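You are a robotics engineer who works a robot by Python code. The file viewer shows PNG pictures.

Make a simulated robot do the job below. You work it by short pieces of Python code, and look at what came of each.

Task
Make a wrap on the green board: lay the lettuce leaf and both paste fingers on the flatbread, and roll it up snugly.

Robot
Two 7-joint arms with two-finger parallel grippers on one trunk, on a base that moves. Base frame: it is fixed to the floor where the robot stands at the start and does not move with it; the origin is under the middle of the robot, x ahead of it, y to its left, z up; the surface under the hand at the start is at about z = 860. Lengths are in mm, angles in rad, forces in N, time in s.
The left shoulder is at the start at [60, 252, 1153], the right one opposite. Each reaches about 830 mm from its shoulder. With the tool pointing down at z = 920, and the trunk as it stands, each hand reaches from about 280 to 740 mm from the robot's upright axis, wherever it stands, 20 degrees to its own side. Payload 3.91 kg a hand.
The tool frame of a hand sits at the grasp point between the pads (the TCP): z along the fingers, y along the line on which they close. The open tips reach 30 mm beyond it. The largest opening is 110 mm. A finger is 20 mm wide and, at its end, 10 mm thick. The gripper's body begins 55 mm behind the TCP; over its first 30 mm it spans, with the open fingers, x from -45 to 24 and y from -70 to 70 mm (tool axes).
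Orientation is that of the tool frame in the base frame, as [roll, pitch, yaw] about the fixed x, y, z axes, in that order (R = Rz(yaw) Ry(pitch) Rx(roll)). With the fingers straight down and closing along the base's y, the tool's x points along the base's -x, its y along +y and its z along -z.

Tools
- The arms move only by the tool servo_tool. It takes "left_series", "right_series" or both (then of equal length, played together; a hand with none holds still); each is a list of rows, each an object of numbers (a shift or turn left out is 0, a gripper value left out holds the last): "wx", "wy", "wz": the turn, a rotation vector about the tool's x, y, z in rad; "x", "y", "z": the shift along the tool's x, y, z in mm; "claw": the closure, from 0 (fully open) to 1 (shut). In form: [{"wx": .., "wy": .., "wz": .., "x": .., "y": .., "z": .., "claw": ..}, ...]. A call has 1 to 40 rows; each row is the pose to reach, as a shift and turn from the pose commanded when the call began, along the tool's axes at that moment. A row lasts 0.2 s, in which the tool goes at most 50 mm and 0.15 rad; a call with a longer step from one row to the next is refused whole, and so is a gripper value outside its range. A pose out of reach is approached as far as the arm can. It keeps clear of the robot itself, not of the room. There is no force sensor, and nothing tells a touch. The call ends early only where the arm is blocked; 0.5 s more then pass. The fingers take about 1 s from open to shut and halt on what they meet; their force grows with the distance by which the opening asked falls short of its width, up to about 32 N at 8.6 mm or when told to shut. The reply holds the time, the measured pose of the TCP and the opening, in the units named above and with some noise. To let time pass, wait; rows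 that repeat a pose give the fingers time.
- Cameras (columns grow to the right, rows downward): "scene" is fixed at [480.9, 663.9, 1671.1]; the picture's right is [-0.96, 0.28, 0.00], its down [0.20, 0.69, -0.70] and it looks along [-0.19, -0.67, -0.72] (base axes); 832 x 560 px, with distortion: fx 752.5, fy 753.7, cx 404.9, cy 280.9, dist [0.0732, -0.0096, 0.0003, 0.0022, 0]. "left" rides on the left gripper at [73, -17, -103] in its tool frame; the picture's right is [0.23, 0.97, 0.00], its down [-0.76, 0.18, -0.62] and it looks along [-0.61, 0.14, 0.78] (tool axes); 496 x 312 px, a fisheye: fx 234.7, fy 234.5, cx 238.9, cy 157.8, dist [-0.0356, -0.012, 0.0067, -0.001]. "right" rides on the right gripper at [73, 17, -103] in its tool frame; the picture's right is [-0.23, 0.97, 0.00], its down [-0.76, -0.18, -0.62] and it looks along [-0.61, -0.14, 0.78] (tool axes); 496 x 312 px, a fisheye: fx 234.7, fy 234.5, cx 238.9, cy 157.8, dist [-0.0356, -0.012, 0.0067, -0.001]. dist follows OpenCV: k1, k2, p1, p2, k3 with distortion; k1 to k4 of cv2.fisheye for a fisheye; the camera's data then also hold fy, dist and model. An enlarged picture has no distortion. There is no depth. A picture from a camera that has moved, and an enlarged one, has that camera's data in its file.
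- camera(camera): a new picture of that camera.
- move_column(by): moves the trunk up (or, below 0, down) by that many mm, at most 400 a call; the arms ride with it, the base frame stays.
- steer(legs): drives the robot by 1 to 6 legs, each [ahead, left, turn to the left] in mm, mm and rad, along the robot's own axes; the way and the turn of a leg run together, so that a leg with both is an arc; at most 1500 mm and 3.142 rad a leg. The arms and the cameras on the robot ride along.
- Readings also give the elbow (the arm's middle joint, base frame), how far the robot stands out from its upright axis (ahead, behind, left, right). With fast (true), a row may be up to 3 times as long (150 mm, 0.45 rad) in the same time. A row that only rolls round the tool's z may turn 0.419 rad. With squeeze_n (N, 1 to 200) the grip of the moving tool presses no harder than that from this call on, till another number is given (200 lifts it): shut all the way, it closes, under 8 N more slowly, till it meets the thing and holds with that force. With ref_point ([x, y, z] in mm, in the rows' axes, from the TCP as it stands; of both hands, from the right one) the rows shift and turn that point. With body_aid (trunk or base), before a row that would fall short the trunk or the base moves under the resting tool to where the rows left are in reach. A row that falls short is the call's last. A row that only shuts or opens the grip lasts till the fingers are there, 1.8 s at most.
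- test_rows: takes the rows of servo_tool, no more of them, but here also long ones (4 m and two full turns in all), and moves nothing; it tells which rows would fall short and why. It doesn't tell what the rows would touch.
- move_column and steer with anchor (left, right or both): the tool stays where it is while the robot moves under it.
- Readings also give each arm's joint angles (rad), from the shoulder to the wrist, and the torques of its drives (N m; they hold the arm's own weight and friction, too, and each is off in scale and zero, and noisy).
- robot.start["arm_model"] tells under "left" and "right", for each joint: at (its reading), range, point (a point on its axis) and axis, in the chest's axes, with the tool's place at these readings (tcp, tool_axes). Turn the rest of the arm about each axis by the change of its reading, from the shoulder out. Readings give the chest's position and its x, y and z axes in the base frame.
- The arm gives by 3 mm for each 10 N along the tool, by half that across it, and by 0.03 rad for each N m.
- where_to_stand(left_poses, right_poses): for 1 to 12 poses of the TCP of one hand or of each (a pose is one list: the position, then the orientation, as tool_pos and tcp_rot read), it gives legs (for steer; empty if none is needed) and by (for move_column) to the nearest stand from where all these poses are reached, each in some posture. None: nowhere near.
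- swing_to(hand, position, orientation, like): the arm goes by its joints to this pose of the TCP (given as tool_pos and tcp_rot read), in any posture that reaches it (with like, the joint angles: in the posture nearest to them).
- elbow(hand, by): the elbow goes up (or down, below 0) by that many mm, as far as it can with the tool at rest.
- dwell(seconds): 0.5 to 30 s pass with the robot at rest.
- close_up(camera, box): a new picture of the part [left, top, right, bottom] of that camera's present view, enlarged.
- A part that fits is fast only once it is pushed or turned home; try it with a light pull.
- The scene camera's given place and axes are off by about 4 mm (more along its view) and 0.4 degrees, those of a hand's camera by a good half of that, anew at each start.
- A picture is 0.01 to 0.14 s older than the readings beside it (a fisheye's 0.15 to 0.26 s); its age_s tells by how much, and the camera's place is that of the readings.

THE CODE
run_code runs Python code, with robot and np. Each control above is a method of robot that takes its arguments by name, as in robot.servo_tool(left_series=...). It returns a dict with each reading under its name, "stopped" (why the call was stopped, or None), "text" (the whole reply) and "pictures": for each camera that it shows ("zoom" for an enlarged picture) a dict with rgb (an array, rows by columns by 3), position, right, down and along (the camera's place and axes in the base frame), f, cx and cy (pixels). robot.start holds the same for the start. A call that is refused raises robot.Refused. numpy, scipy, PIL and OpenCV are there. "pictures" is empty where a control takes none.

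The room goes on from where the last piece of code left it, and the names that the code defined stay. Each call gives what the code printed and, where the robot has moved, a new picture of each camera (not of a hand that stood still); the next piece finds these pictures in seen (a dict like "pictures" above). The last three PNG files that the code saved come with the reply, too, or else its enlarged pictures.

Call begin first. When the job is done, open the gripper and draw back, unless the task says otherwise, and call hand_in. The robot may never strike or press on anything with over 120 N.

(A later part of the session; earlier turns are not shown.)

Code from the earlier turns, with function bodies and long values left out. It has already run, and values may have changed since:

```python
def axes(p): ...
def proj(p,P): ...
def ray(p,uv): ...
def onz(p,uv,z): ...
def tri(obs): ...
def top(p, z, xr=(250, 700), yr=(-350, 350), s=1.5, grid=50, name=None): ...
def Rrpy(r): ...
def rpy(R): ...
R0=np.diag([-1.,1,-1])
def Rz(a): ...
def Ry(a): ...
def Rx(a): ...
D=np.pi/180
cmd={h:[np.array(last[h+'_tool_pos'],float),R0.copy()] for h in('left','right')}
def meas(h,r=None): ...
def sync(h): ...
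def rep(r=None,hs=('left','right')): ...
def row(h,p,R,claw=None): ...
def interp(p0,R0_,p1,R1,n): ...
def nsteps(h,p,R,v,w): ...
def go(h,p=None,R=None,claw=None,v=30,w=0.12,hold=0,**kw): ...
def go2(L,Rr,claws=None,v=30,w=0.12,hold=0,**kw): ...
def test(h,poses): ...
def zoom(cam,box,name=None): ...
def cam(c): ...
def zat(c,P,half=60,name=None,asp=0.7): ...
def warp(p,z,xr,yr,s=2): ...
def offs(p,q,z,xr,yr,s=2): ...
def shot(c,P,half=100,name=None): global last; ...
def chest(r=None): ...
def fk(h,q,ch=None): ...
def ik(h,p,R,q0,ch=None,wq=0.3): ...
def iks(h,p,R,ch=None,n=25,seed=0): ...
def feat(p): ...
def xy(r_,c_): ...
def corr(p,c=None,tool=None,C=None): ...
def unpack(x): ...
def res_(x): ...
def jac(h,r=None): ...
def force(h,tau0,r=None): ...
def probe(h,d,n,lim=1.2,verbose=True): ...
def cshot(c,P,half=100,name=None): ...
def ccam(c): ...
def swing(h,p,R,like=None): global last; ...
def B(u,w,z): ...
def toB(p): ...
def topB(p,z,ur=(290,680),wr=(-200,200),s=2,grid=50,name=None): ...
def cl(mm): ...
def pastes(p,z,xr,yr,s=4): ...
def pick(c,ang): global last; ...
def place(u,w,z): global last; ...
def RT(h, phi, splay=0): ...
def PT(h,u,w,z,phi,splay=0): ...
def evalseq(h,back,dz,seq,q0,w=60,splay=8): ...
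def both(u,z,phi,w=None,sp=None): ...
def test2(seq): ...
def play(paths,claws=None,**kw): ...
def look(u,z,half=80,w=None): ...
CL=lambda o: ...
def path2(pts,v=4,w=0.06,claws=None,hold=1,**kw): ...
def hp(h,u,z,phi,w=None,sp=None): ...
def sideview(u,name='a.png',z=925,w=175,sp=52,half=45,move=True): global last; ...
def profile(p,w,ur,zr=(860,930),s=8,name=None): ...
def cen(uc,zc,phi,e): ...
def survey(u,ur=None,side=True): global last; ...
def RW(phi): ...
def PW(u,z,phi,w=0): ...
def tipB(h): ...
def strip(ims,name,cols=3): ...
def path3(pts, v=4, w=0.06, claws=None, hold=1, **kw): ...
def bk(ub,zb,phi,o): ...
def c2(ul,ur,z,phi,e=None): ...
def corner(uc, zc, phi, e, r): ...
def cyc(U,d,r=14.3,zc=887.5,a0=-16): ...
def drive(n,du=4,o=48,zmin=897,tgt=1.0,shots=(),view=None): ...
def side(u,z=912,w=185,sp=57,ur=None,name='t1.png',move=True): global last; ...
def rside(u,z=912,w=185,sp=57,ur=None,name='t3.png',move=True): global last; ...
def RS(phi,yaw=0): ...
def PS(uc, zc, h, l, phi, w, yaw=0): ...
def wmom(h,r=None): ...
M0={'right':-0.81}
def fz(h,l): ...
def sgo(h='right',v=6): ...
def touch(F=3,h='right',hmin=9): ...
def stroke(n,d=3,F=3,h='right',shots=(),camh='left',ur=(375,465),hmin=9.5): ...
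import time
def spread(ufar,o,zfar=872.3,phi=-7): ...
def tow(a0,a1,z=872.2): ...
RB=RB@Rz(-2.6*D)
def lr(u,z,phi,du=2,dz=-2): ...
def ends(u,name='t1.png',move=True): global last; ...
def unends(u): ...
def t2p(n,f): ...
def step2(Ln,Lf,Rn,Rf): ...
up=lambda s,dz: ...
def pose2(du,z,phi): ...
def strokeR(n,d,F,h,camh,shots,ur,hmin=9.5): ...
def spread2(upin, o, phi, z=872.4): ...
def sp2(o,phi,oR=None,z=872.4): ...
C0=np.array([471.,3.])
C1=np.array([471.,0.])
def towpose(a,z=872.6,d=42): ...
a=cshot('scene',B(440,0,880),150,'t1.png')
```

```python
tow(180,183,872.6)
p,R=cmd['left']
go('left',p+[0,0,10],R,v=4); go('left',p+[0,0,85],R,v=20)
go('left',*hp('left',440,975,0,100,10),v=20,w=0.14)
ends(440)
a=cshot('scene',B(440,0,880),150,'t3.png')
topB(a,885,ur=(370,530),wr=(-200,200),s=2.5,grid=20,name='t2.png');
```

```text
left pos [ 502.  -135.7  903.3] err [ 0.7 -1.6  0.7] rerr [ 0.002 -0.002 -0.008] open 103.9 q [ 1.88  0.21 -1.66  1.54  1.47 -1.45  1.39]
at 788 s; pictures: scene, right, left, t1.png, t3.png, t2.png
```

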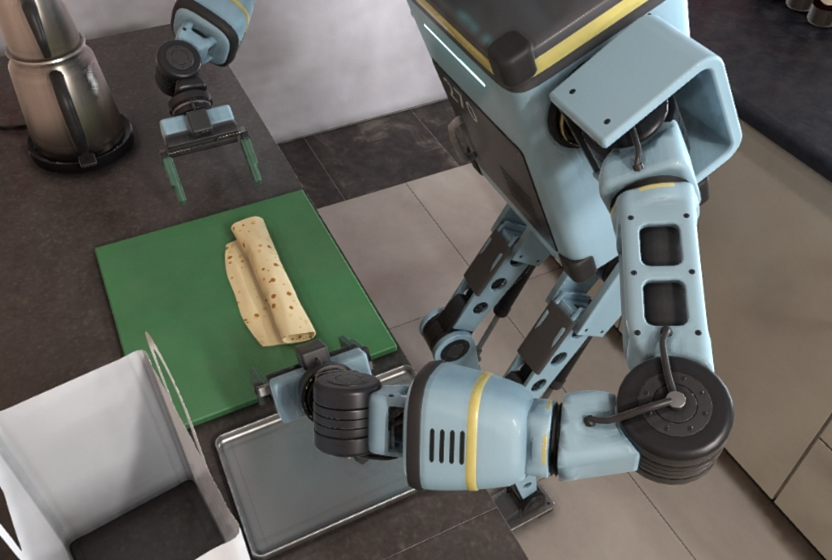

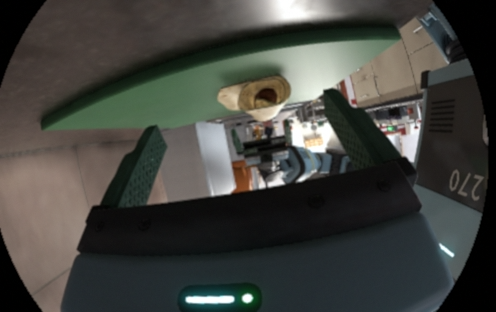

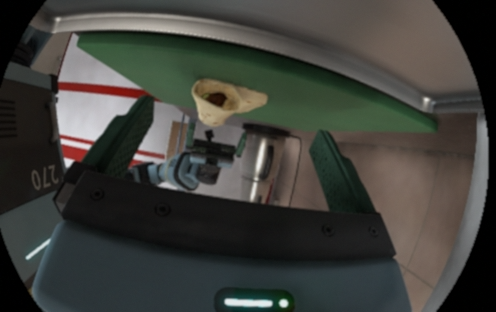

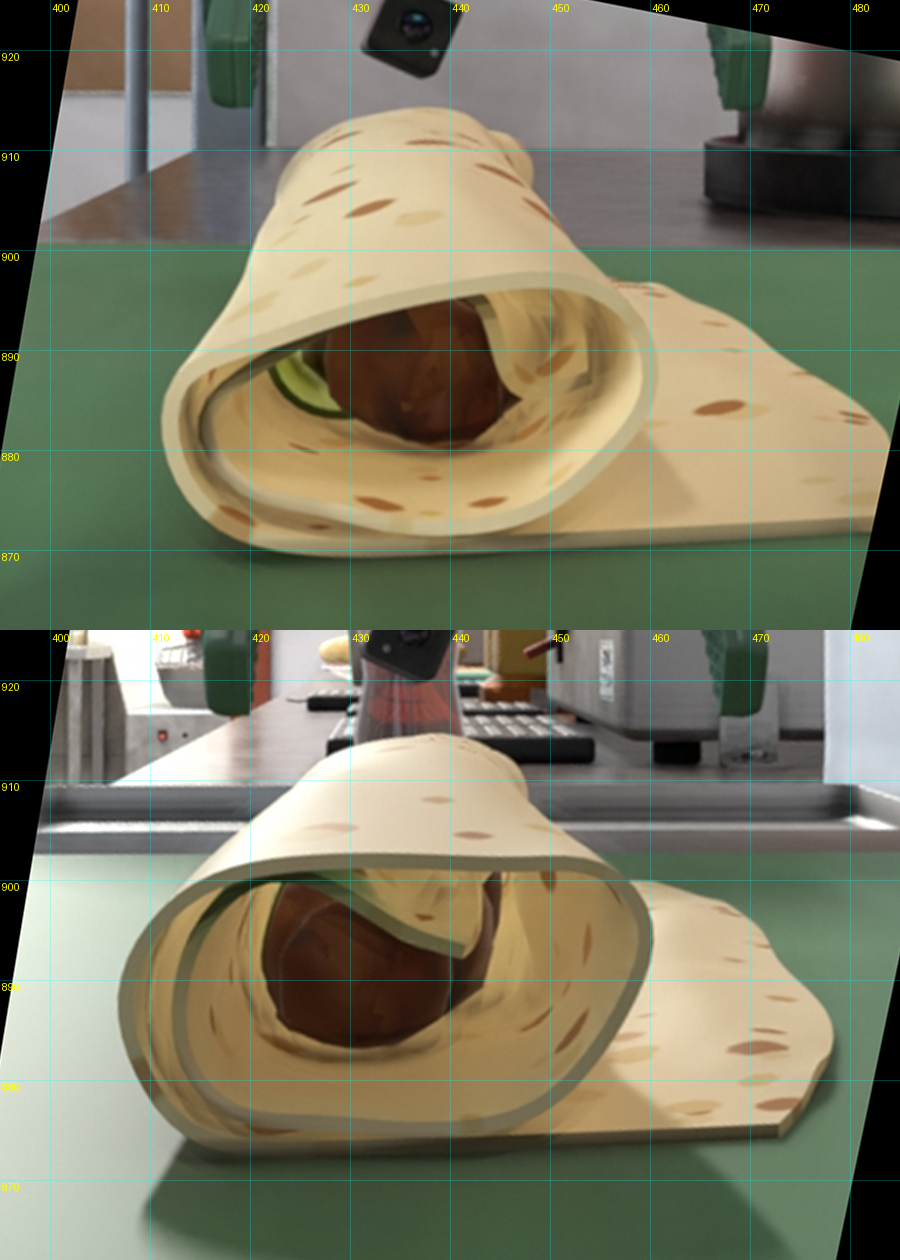

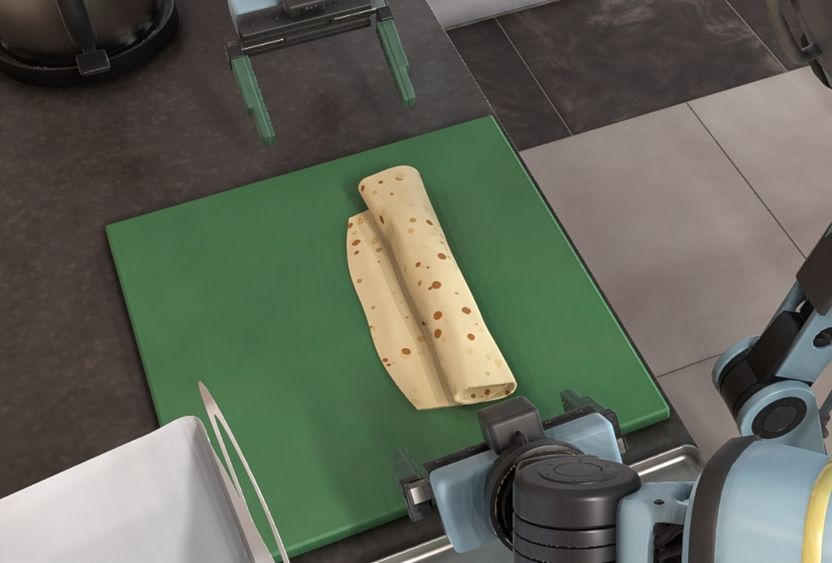

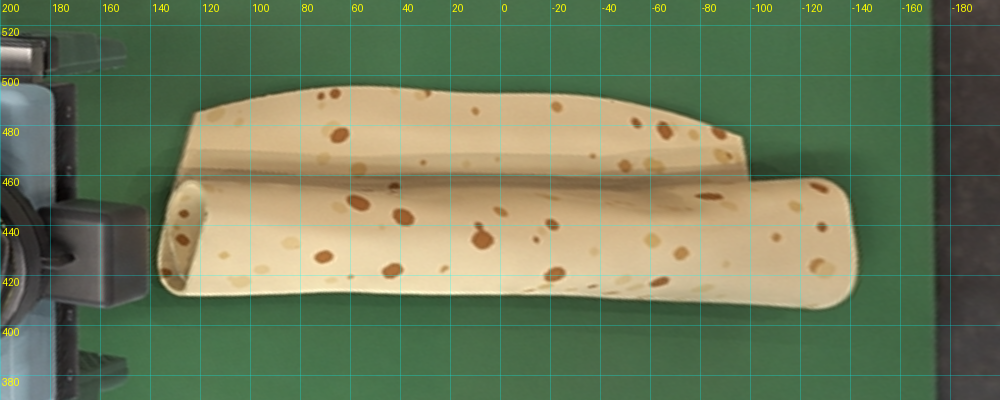

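```python
go('left',*hp('left',452,965,0,160,25),v=20,w=0.1)
go('left',*hp('left',450,1000,0,100,10),v=20,w=0.1)
go('left',*PW(450,1000,0,w=30),v=20,w=0.14,claw=cl(80))
print(test('left',[PS(436,960,14,2,45,2),PS(436,925,14,2,70,2),PS(436,885,15,2,70,2),PS(486,885,15,52,70,2)]))
go('left',*PS(436,960,14,2,45,2),v=20,w=0.1)
go('left',*PS(436,935,14,2,70,2),v=15,w=0.1,hold=1)
ms=[]
for z in (925,917,909):
    go('left',*PS(436,z,14,2,70,2),v=5,hold=1); ms.append((RB.T@wmom('left'))[1])
print(ms); M0['left']=float(np.mean(ms))
go('right',*hp('right',468,912,0,185,57),v=10,hold=1)
st=dict(uc=436.,zc=885.,h=27.,l=2.,phi=70,w=2)
touch(2.0,'left',hmin=13)
UR_=(400,515)
a=cshot('right',B(457,-100,888),55); im0=profile(a,-115,UR_,zr=(865,922),s=6)
ims=strokeR(8,2.5,2.5,'left','right',(1,4,7),UR_,hmin=13)
strip([im0]+ims,'t3.png',2)
a=cshot('scene',B(460,100,890),70,'t1.png')
```

```text
every row is in reach
[np.float64(-0.7401258772481664), np.float64(-0.7811250220154227), np.float64(-0.7917685375114164)]
h 27.0 F 0.1 | h 25.5 F -0.1 | h 24.0 F -0.2 | h 22.5 F 0.1 | h 21.0 F 0.2 | h 19.5 F 0.2 | h 18.0 F 1.5 | 
uc 438 l 4 h 18.0 hm 18.0 F 1.7
uc 441 l 7 h 17.7 hm 17.5 F 2.3
uc 444 l 10 h 17.6 hm 17.0 F 1.9
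uc 446 l 12 h 17.3 hm 17.3 F 1.6
uc 448 l 14 h 17.0 hm 17.2 F 2.1
uc 451 l 17 h 16.8 hm 16.4 F 2.5
uc 454 l 20 h 16.9 hm 16.6 F 2.4
uc 456 l 22 h 16.8 hm 16.7 F 2.7
at 810 s; pictures: scene, right, left, t3.png, t1.png
```

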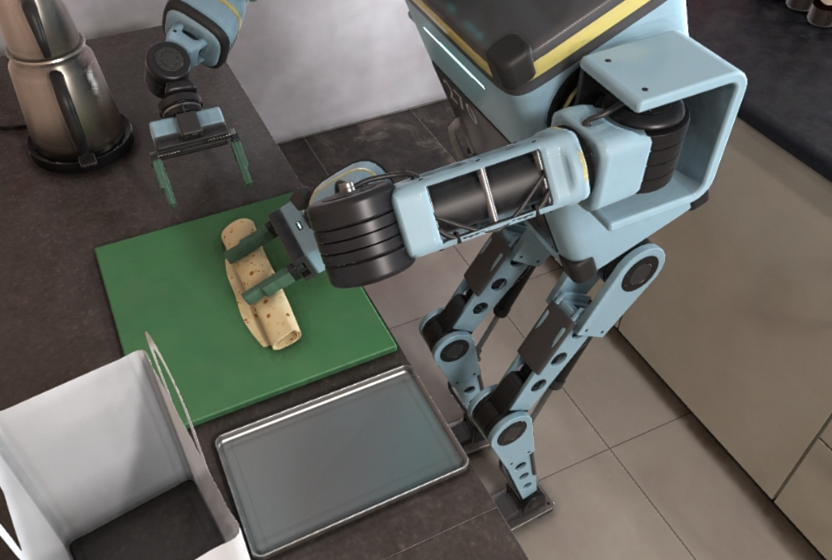

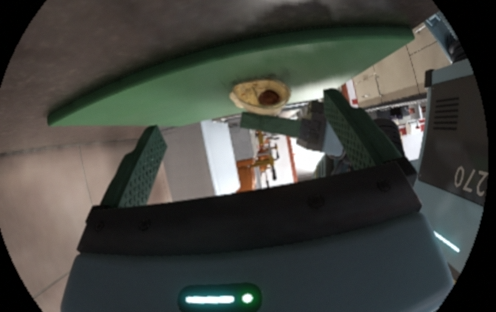

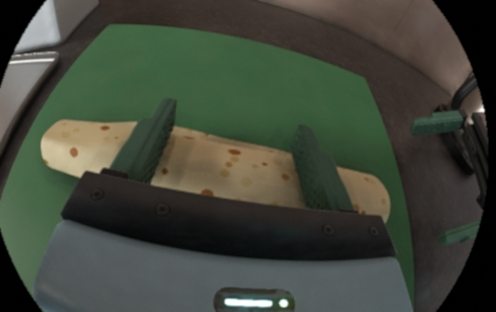

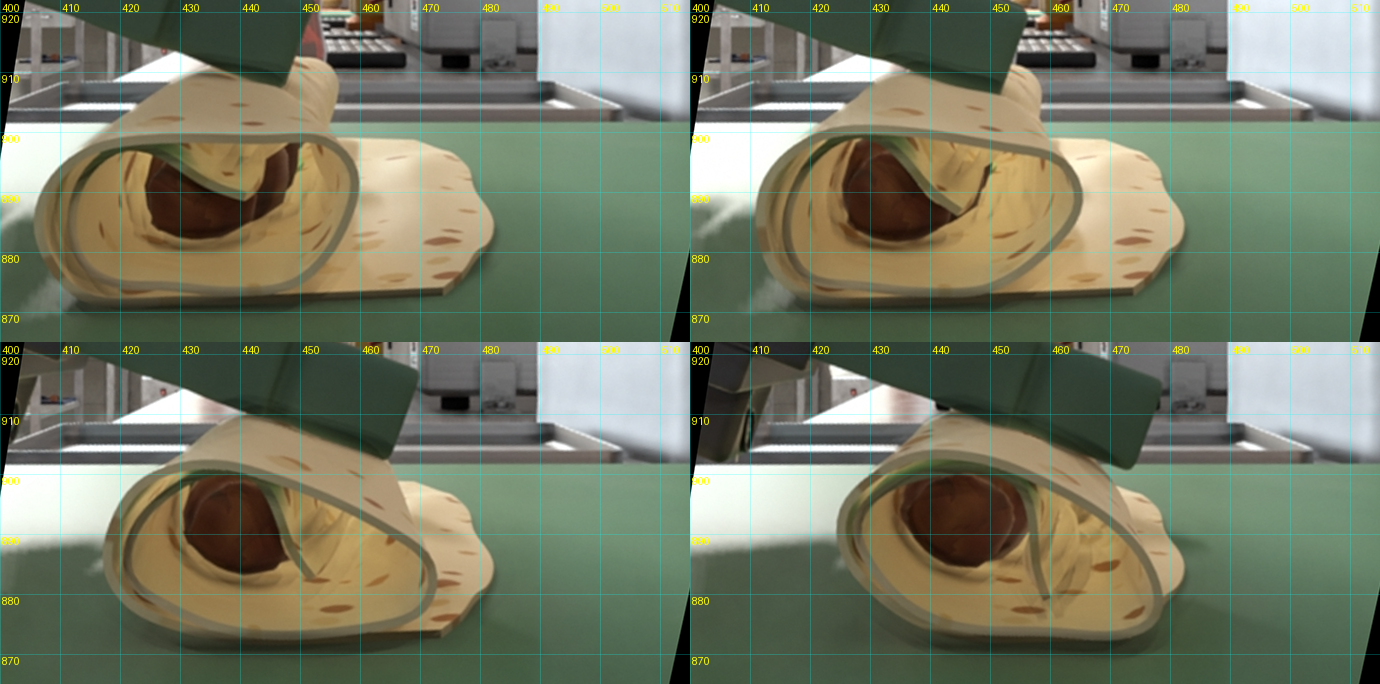

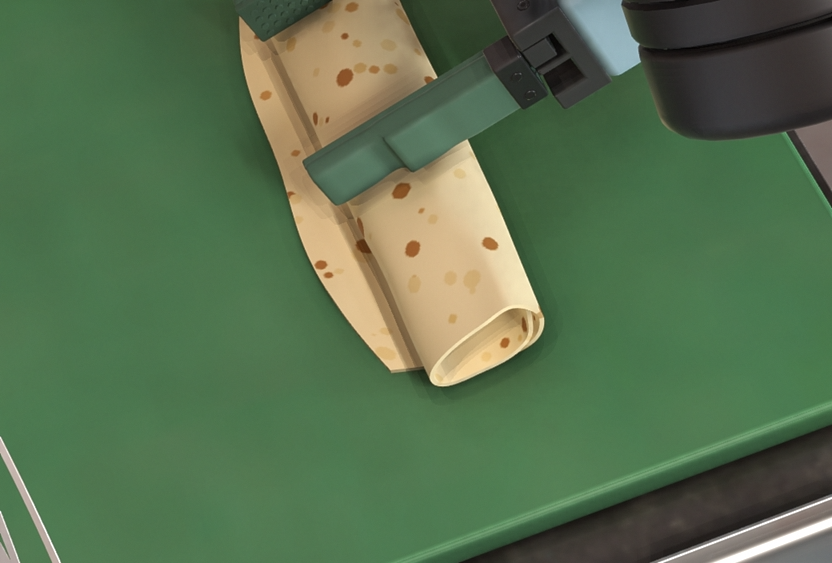

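```python
UR_=(420,535)
ims=strokeR(6,2.5,2.5,'left','right',(0,2,4,5),UR_,hmin=13)
strip(ims,'t3.png',2)
a=cshot('scene',B(470,100,890),70,'t1.png')
```

```text
uc 458 l 24 h 16.9 hm 16.2 F 2.9
uc 461 l 27 h 17.1 hm 17.1 F 2.5
uc 464 l 30 h 17.1 hm 17.3 F 1.9
uc 466 l 32 h 16.8 hm 17.3 F 1.7
uc 468 l 34 h 16.5 hm 16.8 F 3.6
uc 471 l 37 h 16.9 hm 17.3 F 4.4
at 813 s; pictures: scene, left, t3.png, t1.png
```

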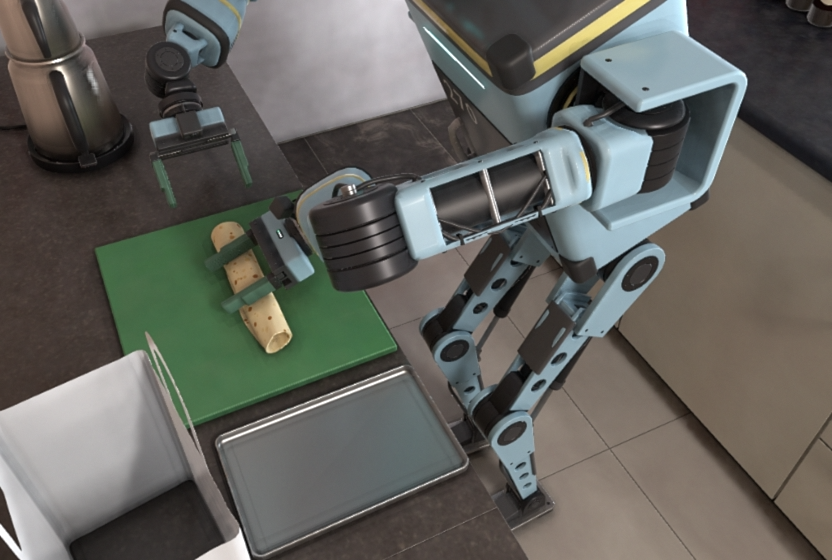

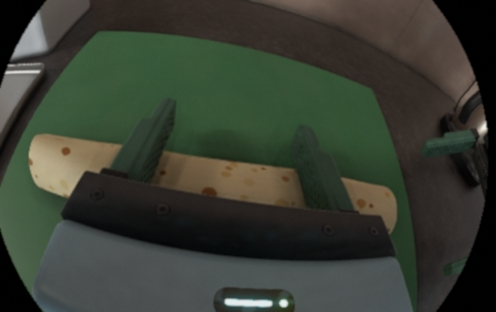

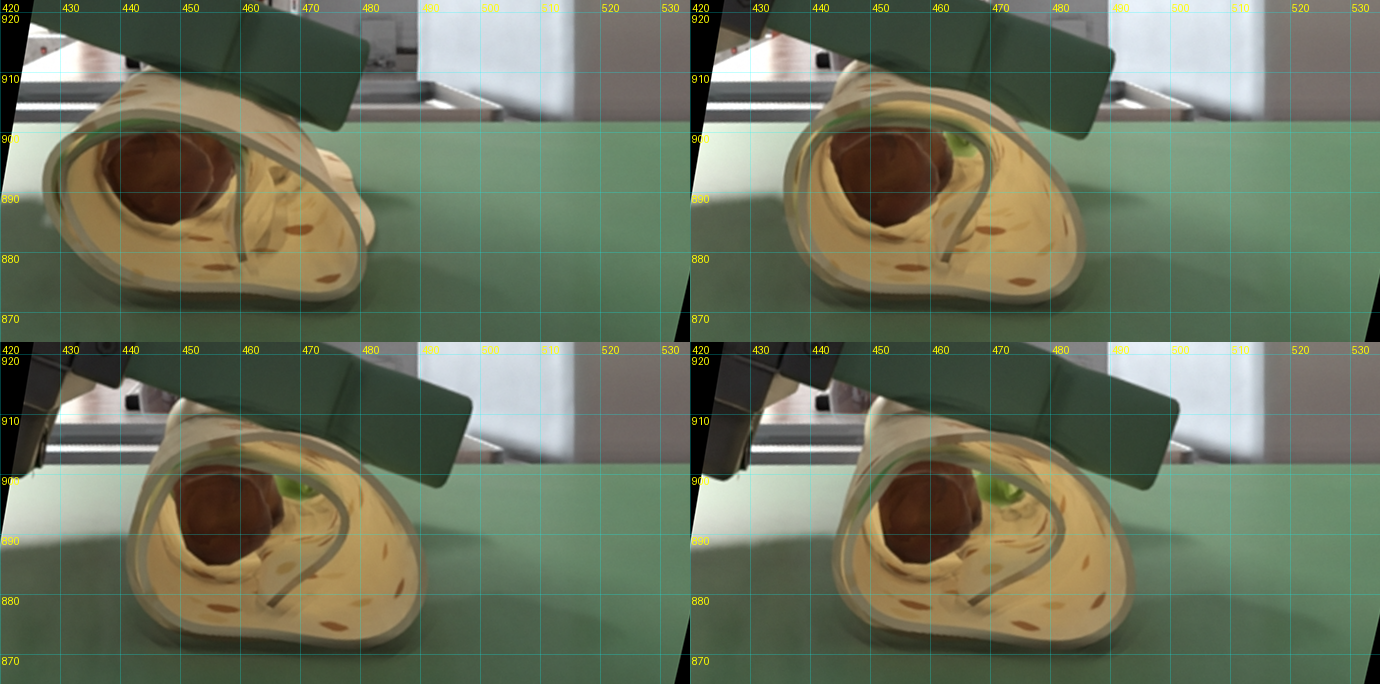

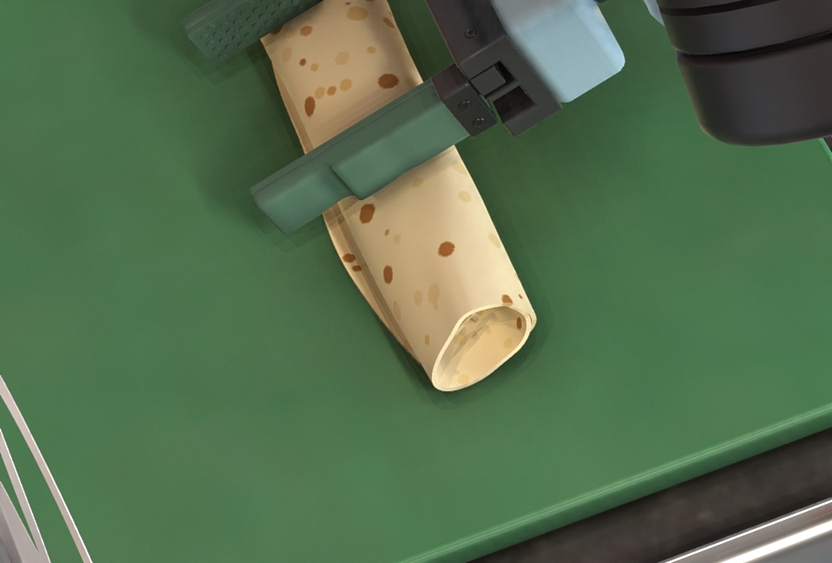

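```python
ims=strokeR(5,2.5,2.2,'left','right',(0,2,3,4),UR_,hmin=13)
strip(ims,'t3.png',2)
a=cshot('scene',B(480,100,890),70,'t1.png')
```

```text
uc 474 l 40 h 17.7 hm 17.1 F 1.4
uc 476 l 42 h 17.4 hm 17.2 F 2.2
uc 478 l 44 h 17.4 hm 17.3 F 2.7
uc 481 l 47 h 17.6 hm 16.6 F 4.2
uc 484 l 50 h 18.4 hm 19.6 F 3.5
at 816 s; pictures: scene, left, t3.png, t1.png
```

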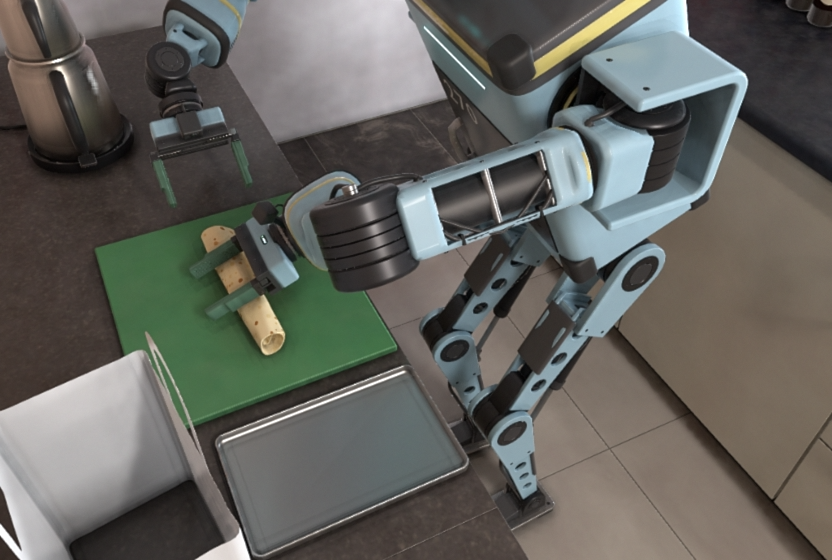

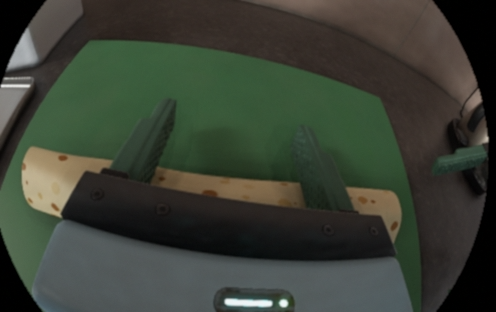

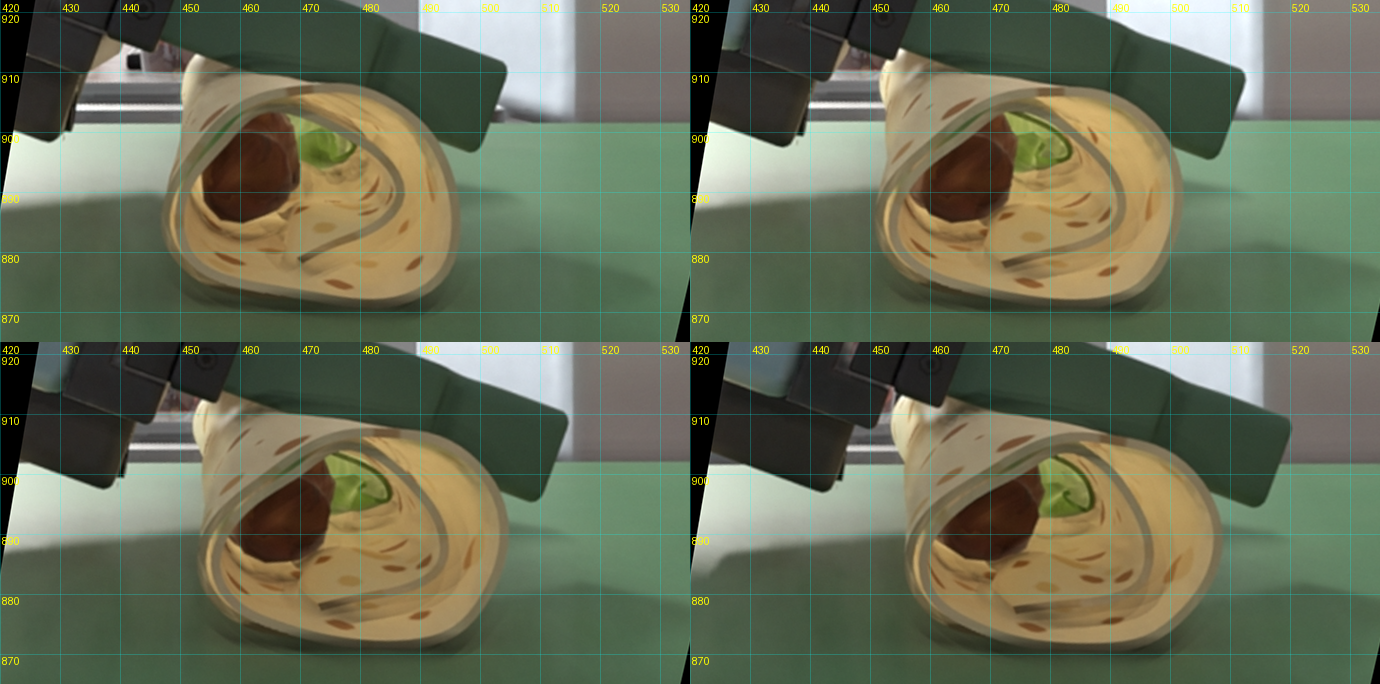

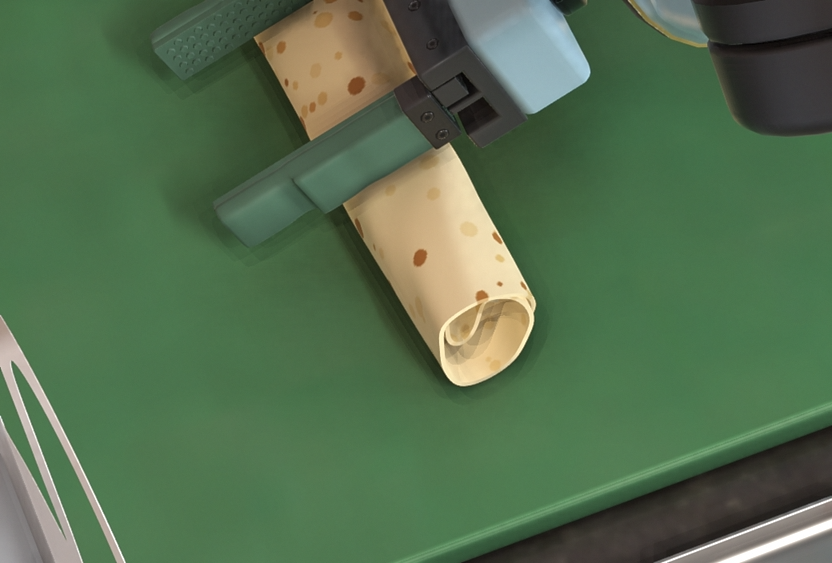

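```python
ims=[]
for h in (21,24,30):
    st['h']=h;sgo('left',v=1.5)
    a=cshot('right',B(477,-100,888),55); ims.append(profile(a,-115,UR_,zr=(865,922),s=6))
st['h']=55;sgo('left',v=8)
last=robot.dwell(seconds=2)
a=cshot('right',B(477,-100,888),55); ims.append(profile(a,-115,UR_,zr=(865,922),s=6))
strip(ims,'t3.png',2)
go('left',*PS(480,965,14,22,45,2),v=20,w=0.1)
go('left',*PW(470,1000,0,w=30),v=20,w=0.1)
go('left',*hp('left',470,1000,0,100,10),v=20,w=0.14)
side(472,name=None)
go('right',*hp('right',487,912,0,185,57),v=10,hold=1)
last=robot.dwell(seconds=0.5)
ends(476,move=False)
a=cshot('scene',B(475,0,880),150)
topB(a,887,ur=(400,560),wr=(-200,200),s=2.5,grid=20,name='t2.png');
```

```text
at 836 s; pictures: scene, right, left, t3.png, t1.png, t2.png
```

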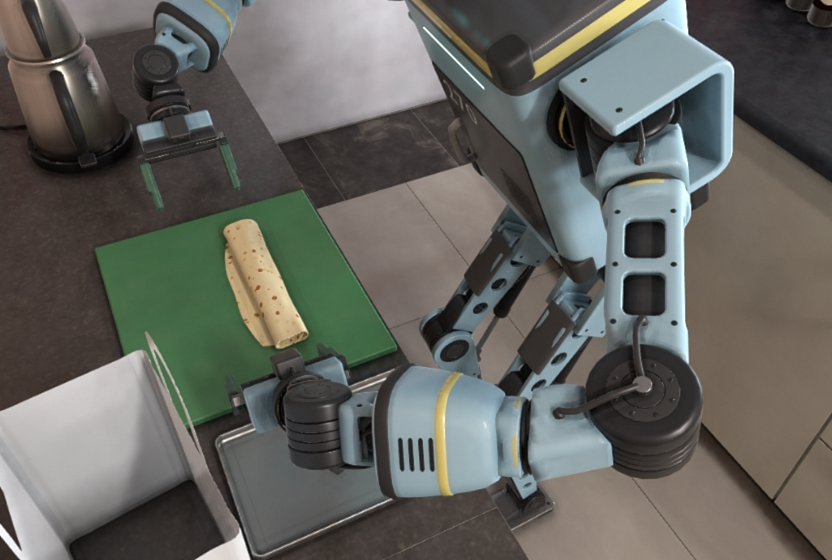

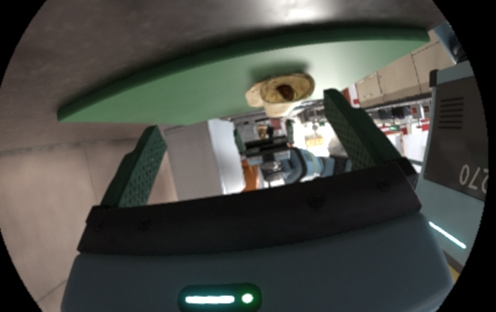

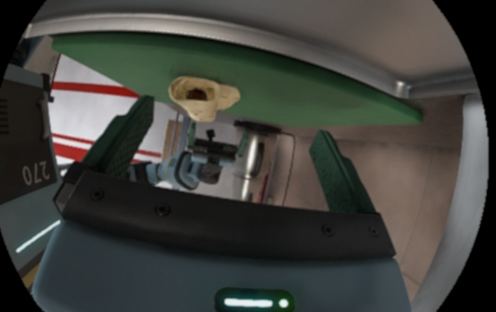

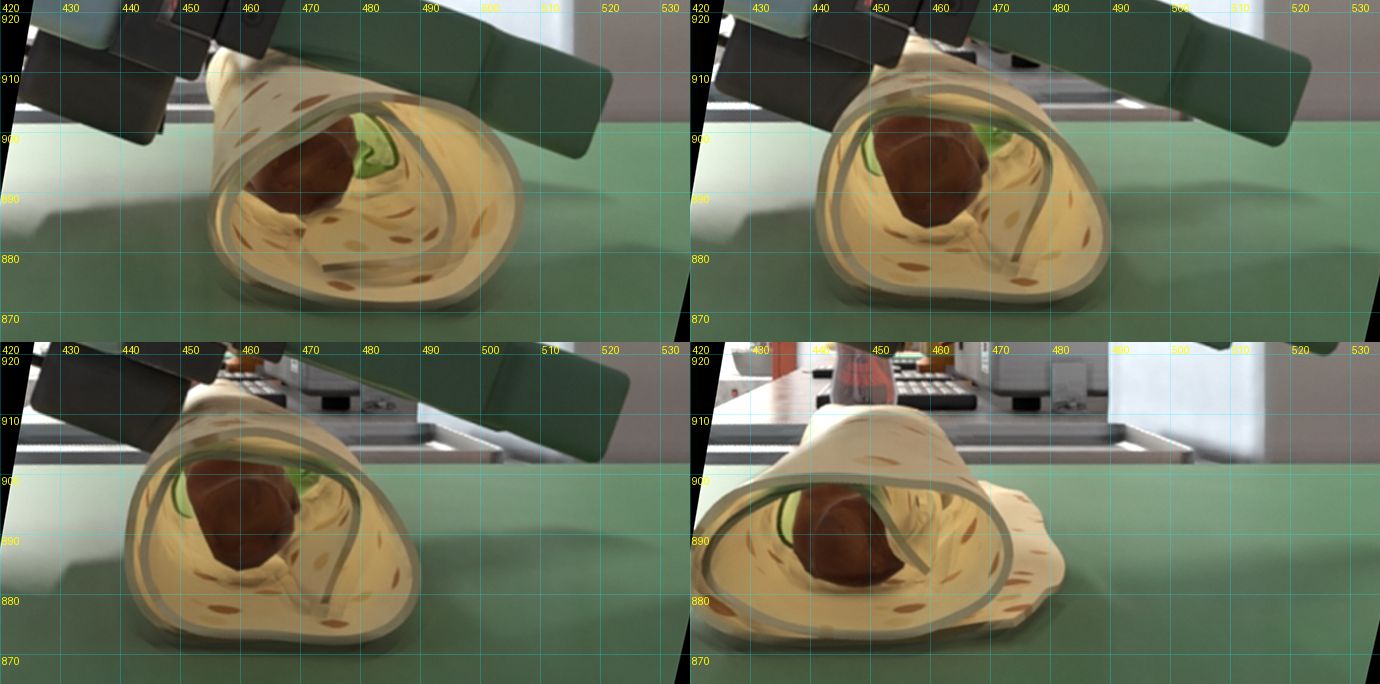

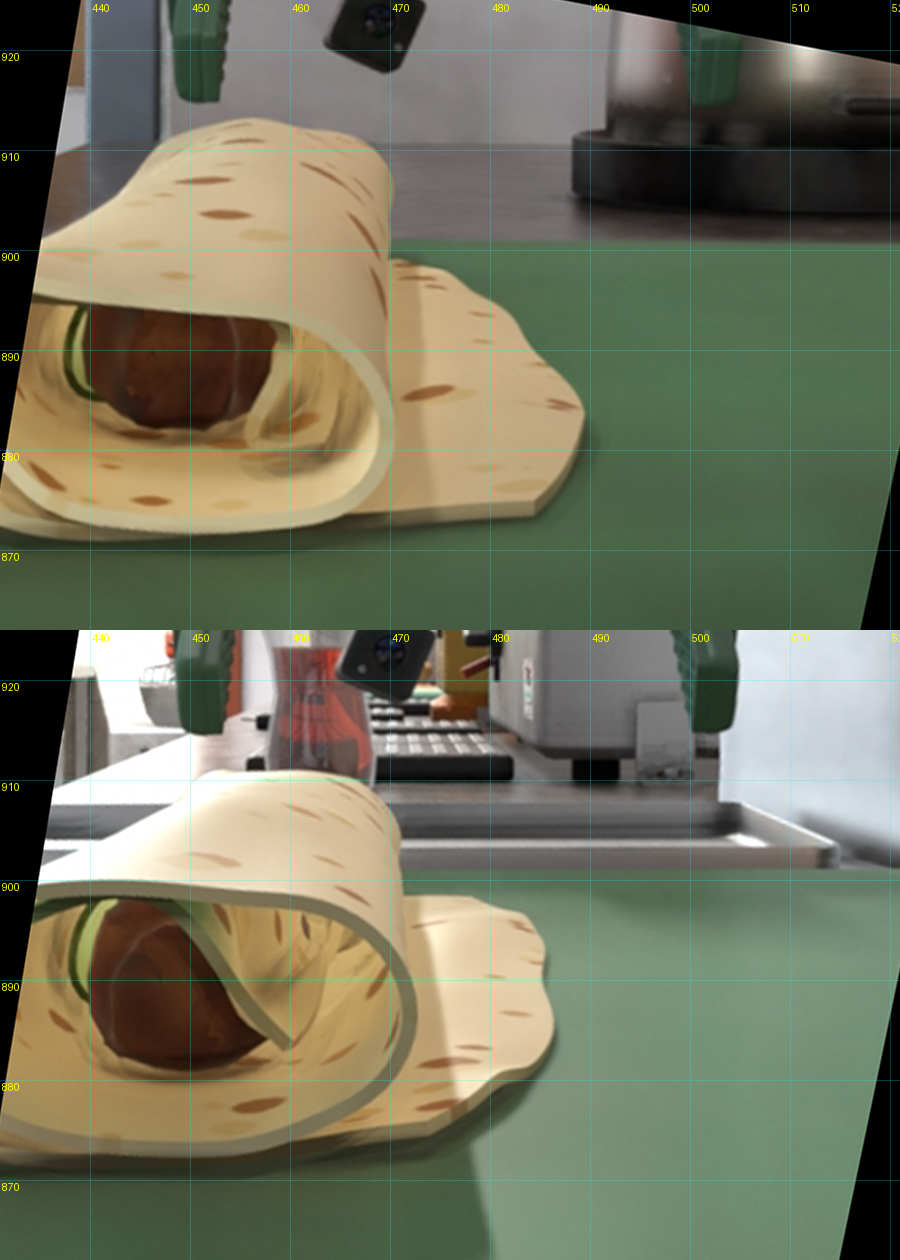

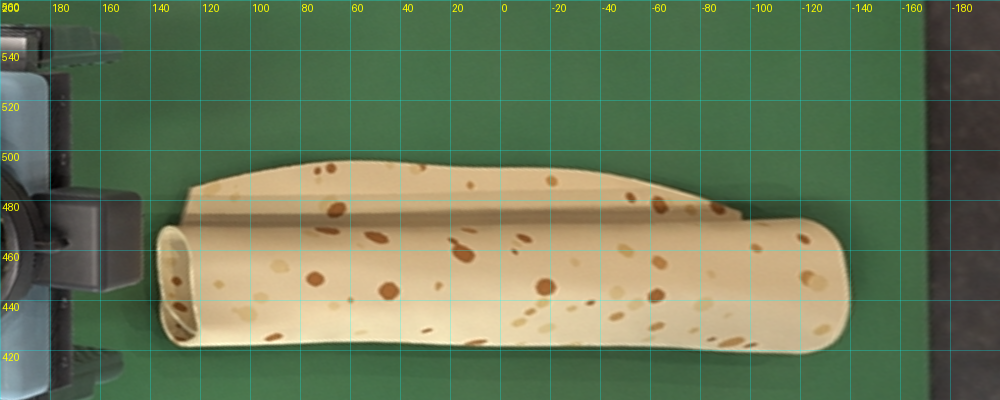

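```python
a=cshot('scene',B(465,0,880),140)
topB(a,874,ur=(410,510),wr=(-140,140),s=3.5,grid=10,name='t2.png')
def spread3(upin,o,phi,z=872.8):
    # far finger's inner bottom edge at u=upin; phi<0
    return (upin-o/2*np.cos(phi*D), z+0.7+(o/2+4)*np.sin(-phi*D), phi)
PL,PR=487,484.5
unends(476)
a,b=spread3(PL,3,-12),spread3(PR,3,-12)
go2(hp('left',a[0]+3,940,-12),hp('right',b[0]+3,940,-12),claws={'left':cl(3),'right':cl(3)},v=20,w=0.1,squeeze_n=200,hold=3)
path3([((a[0]+4,900,-12),(b[0]+4,900,-12)),((a[0]+2,880,-12),(b[0]+2,880,-12))],v=6)
last=robot.dwell(seconds=0.5)
print(tipB('left'),tipB('right'),last['left_opening'],last['right_opening'])
look(470,880,60);
```

```text
[485.50843964  47.6605168  880.3787815 ] [484.61844221 -46.7118491  881.17391921] 3.6 2.2
at 843 s; pictures: scene, right, left, t2.png, h.png
```

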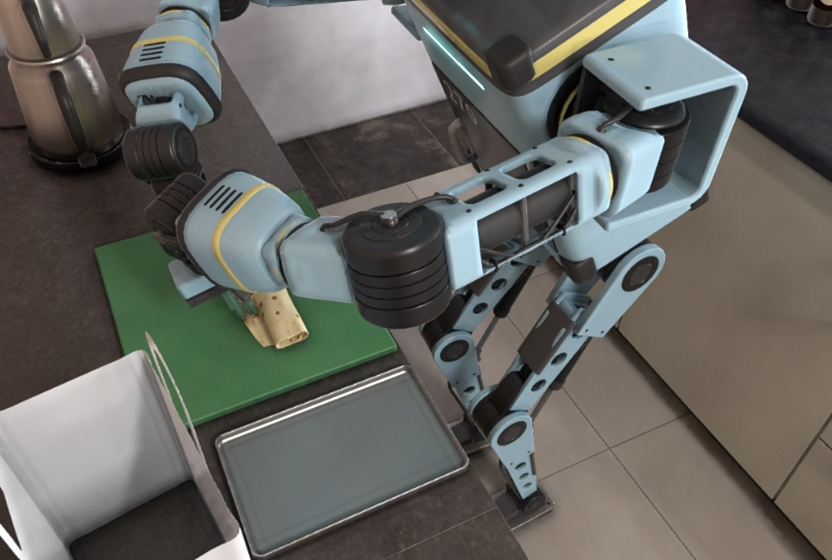

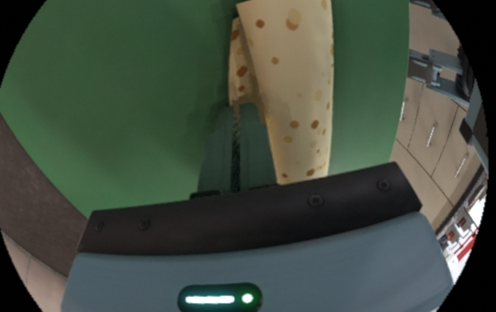

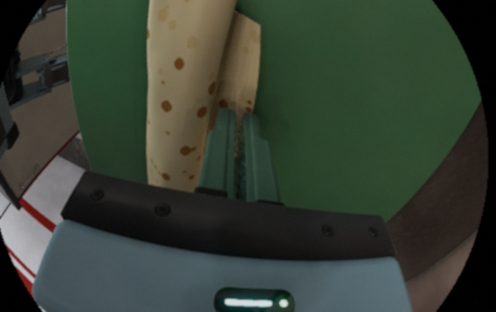

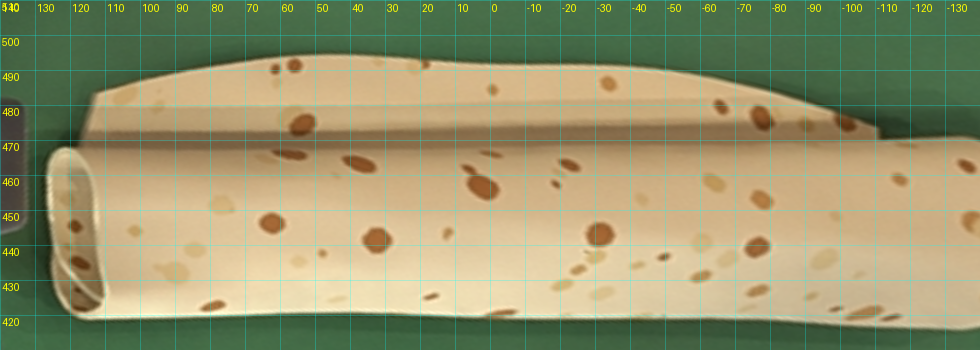

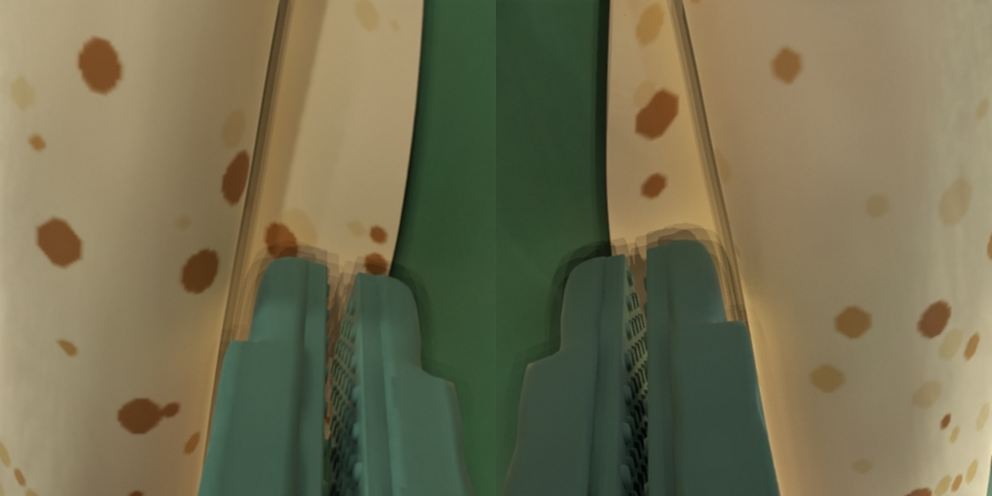

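```python
PL,PR=485,481.5
a,b=spread3(PL,3,-12),spread3(PR,3,-12)
path3([((a[0],879,-12),(b[0],879,-12)),(a,b)],v=2)
print(tipB('left'),tipB('right'))
def sp3(o,phi,oR=None,z=872.8):
    oR=o if oR is None else oR
    return (spread3(PL,o,phi,z),spread3(PR,oR,phi,z),(o,oR))
path3([sp3(10.5,-14)],v=2.1,w=0.1,hold=0)
path3([sp3(18,-14)],v=2.1,w=0.1,hold=0)
path3([sp3(25.5,-13,25)],v=2.1,w=0.1,hold=1)
last=robot.dwell(seconds=0.5)
print(tipB('left'),tipB('right'),last['left_opening'],last['right_opening'])
look(445,882,65)
a=cshot('scene',B(440,60,885),90,'t1.png')
topB(a,888,ur=(390,510),wr=(-20,150),s=5,grid=10,name='t2.png');
```

```text
[482.55633942  48.45759625 876.1662249 ] [479.76542367 -46.82431749 876.06762524]
[470.38473287  46.66789708 879.41470988] [469.39095802 -48.00523088 878.7749113 ] 24.6 24.5
at 848 s; pictures: scene, right, left, h.png, t1.png, t2.png
```

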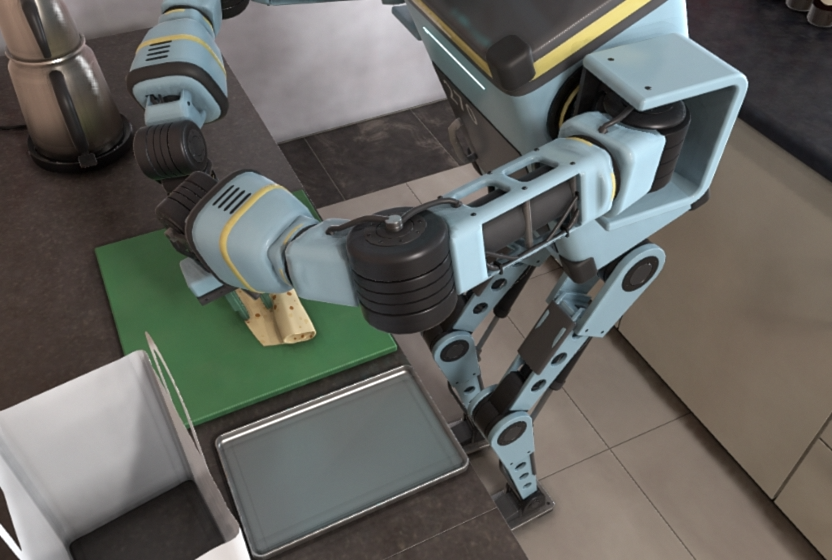

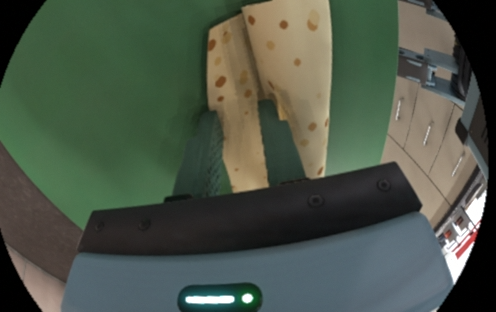

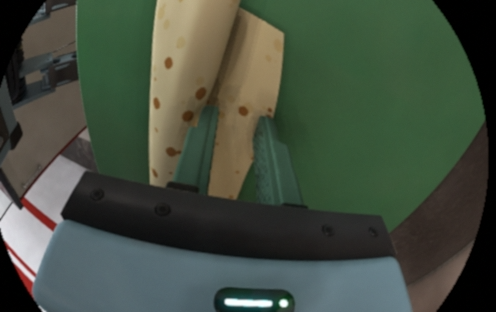

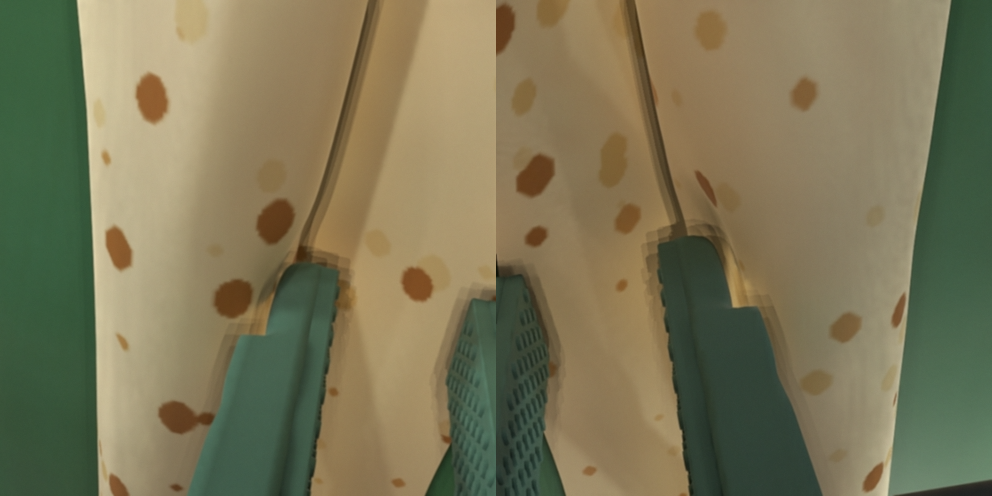

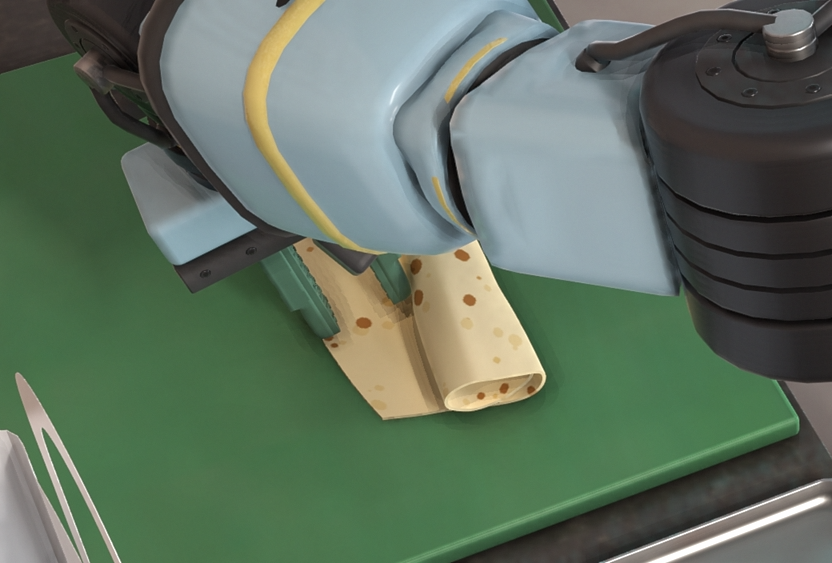

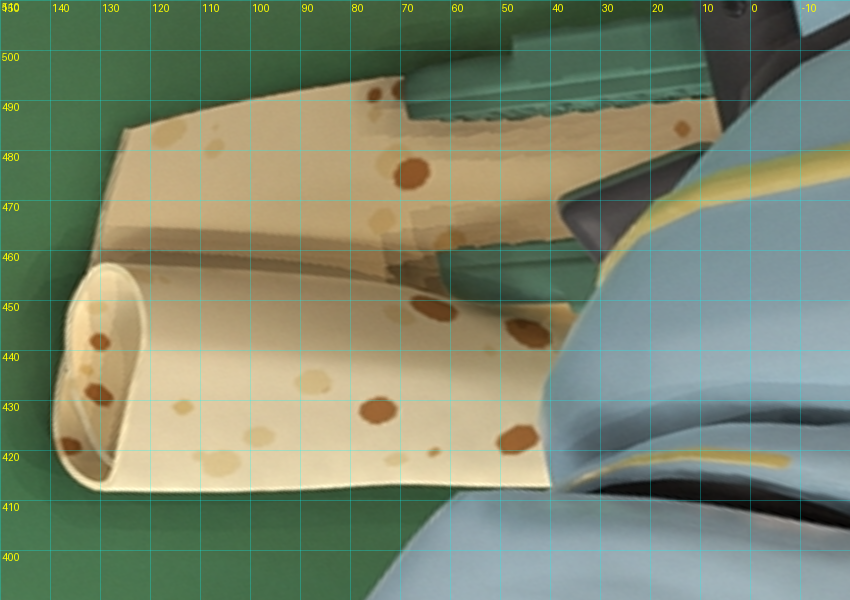

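```python
path3([sp3(30,-12,29.5,z=873.2)],v=1.5,w=0.1,hold=2)
print(tipB('left'),tipB('right'),last['left_opening'],last['right_opening'])
a=cshot('scene',B(440,60,885),90); i1=topB(a,888,ur=(395,505),wr=(0,150),s=4,grid=10)
t0=time.time()
last=robot.dwell(seconds=30); last=robot.dwell(seconds=30)
print(time.time()-t0)
a=cshot('scene',B(440,60,885),90); i2=topB(a,888,ur=(395,505),wr=(0,150),s=4,grid=10)
strip([i1,i2],'t2.png',2)
look(440,882,65);
```

```text
[469.09391774  47.03294744 879.36750788] [466.44500841 -48.01916247 878.5778556 ] 29.6 29.4
218.9691379070282
at 909 s; pictures: scene, right, left, t2.png, h.png
```

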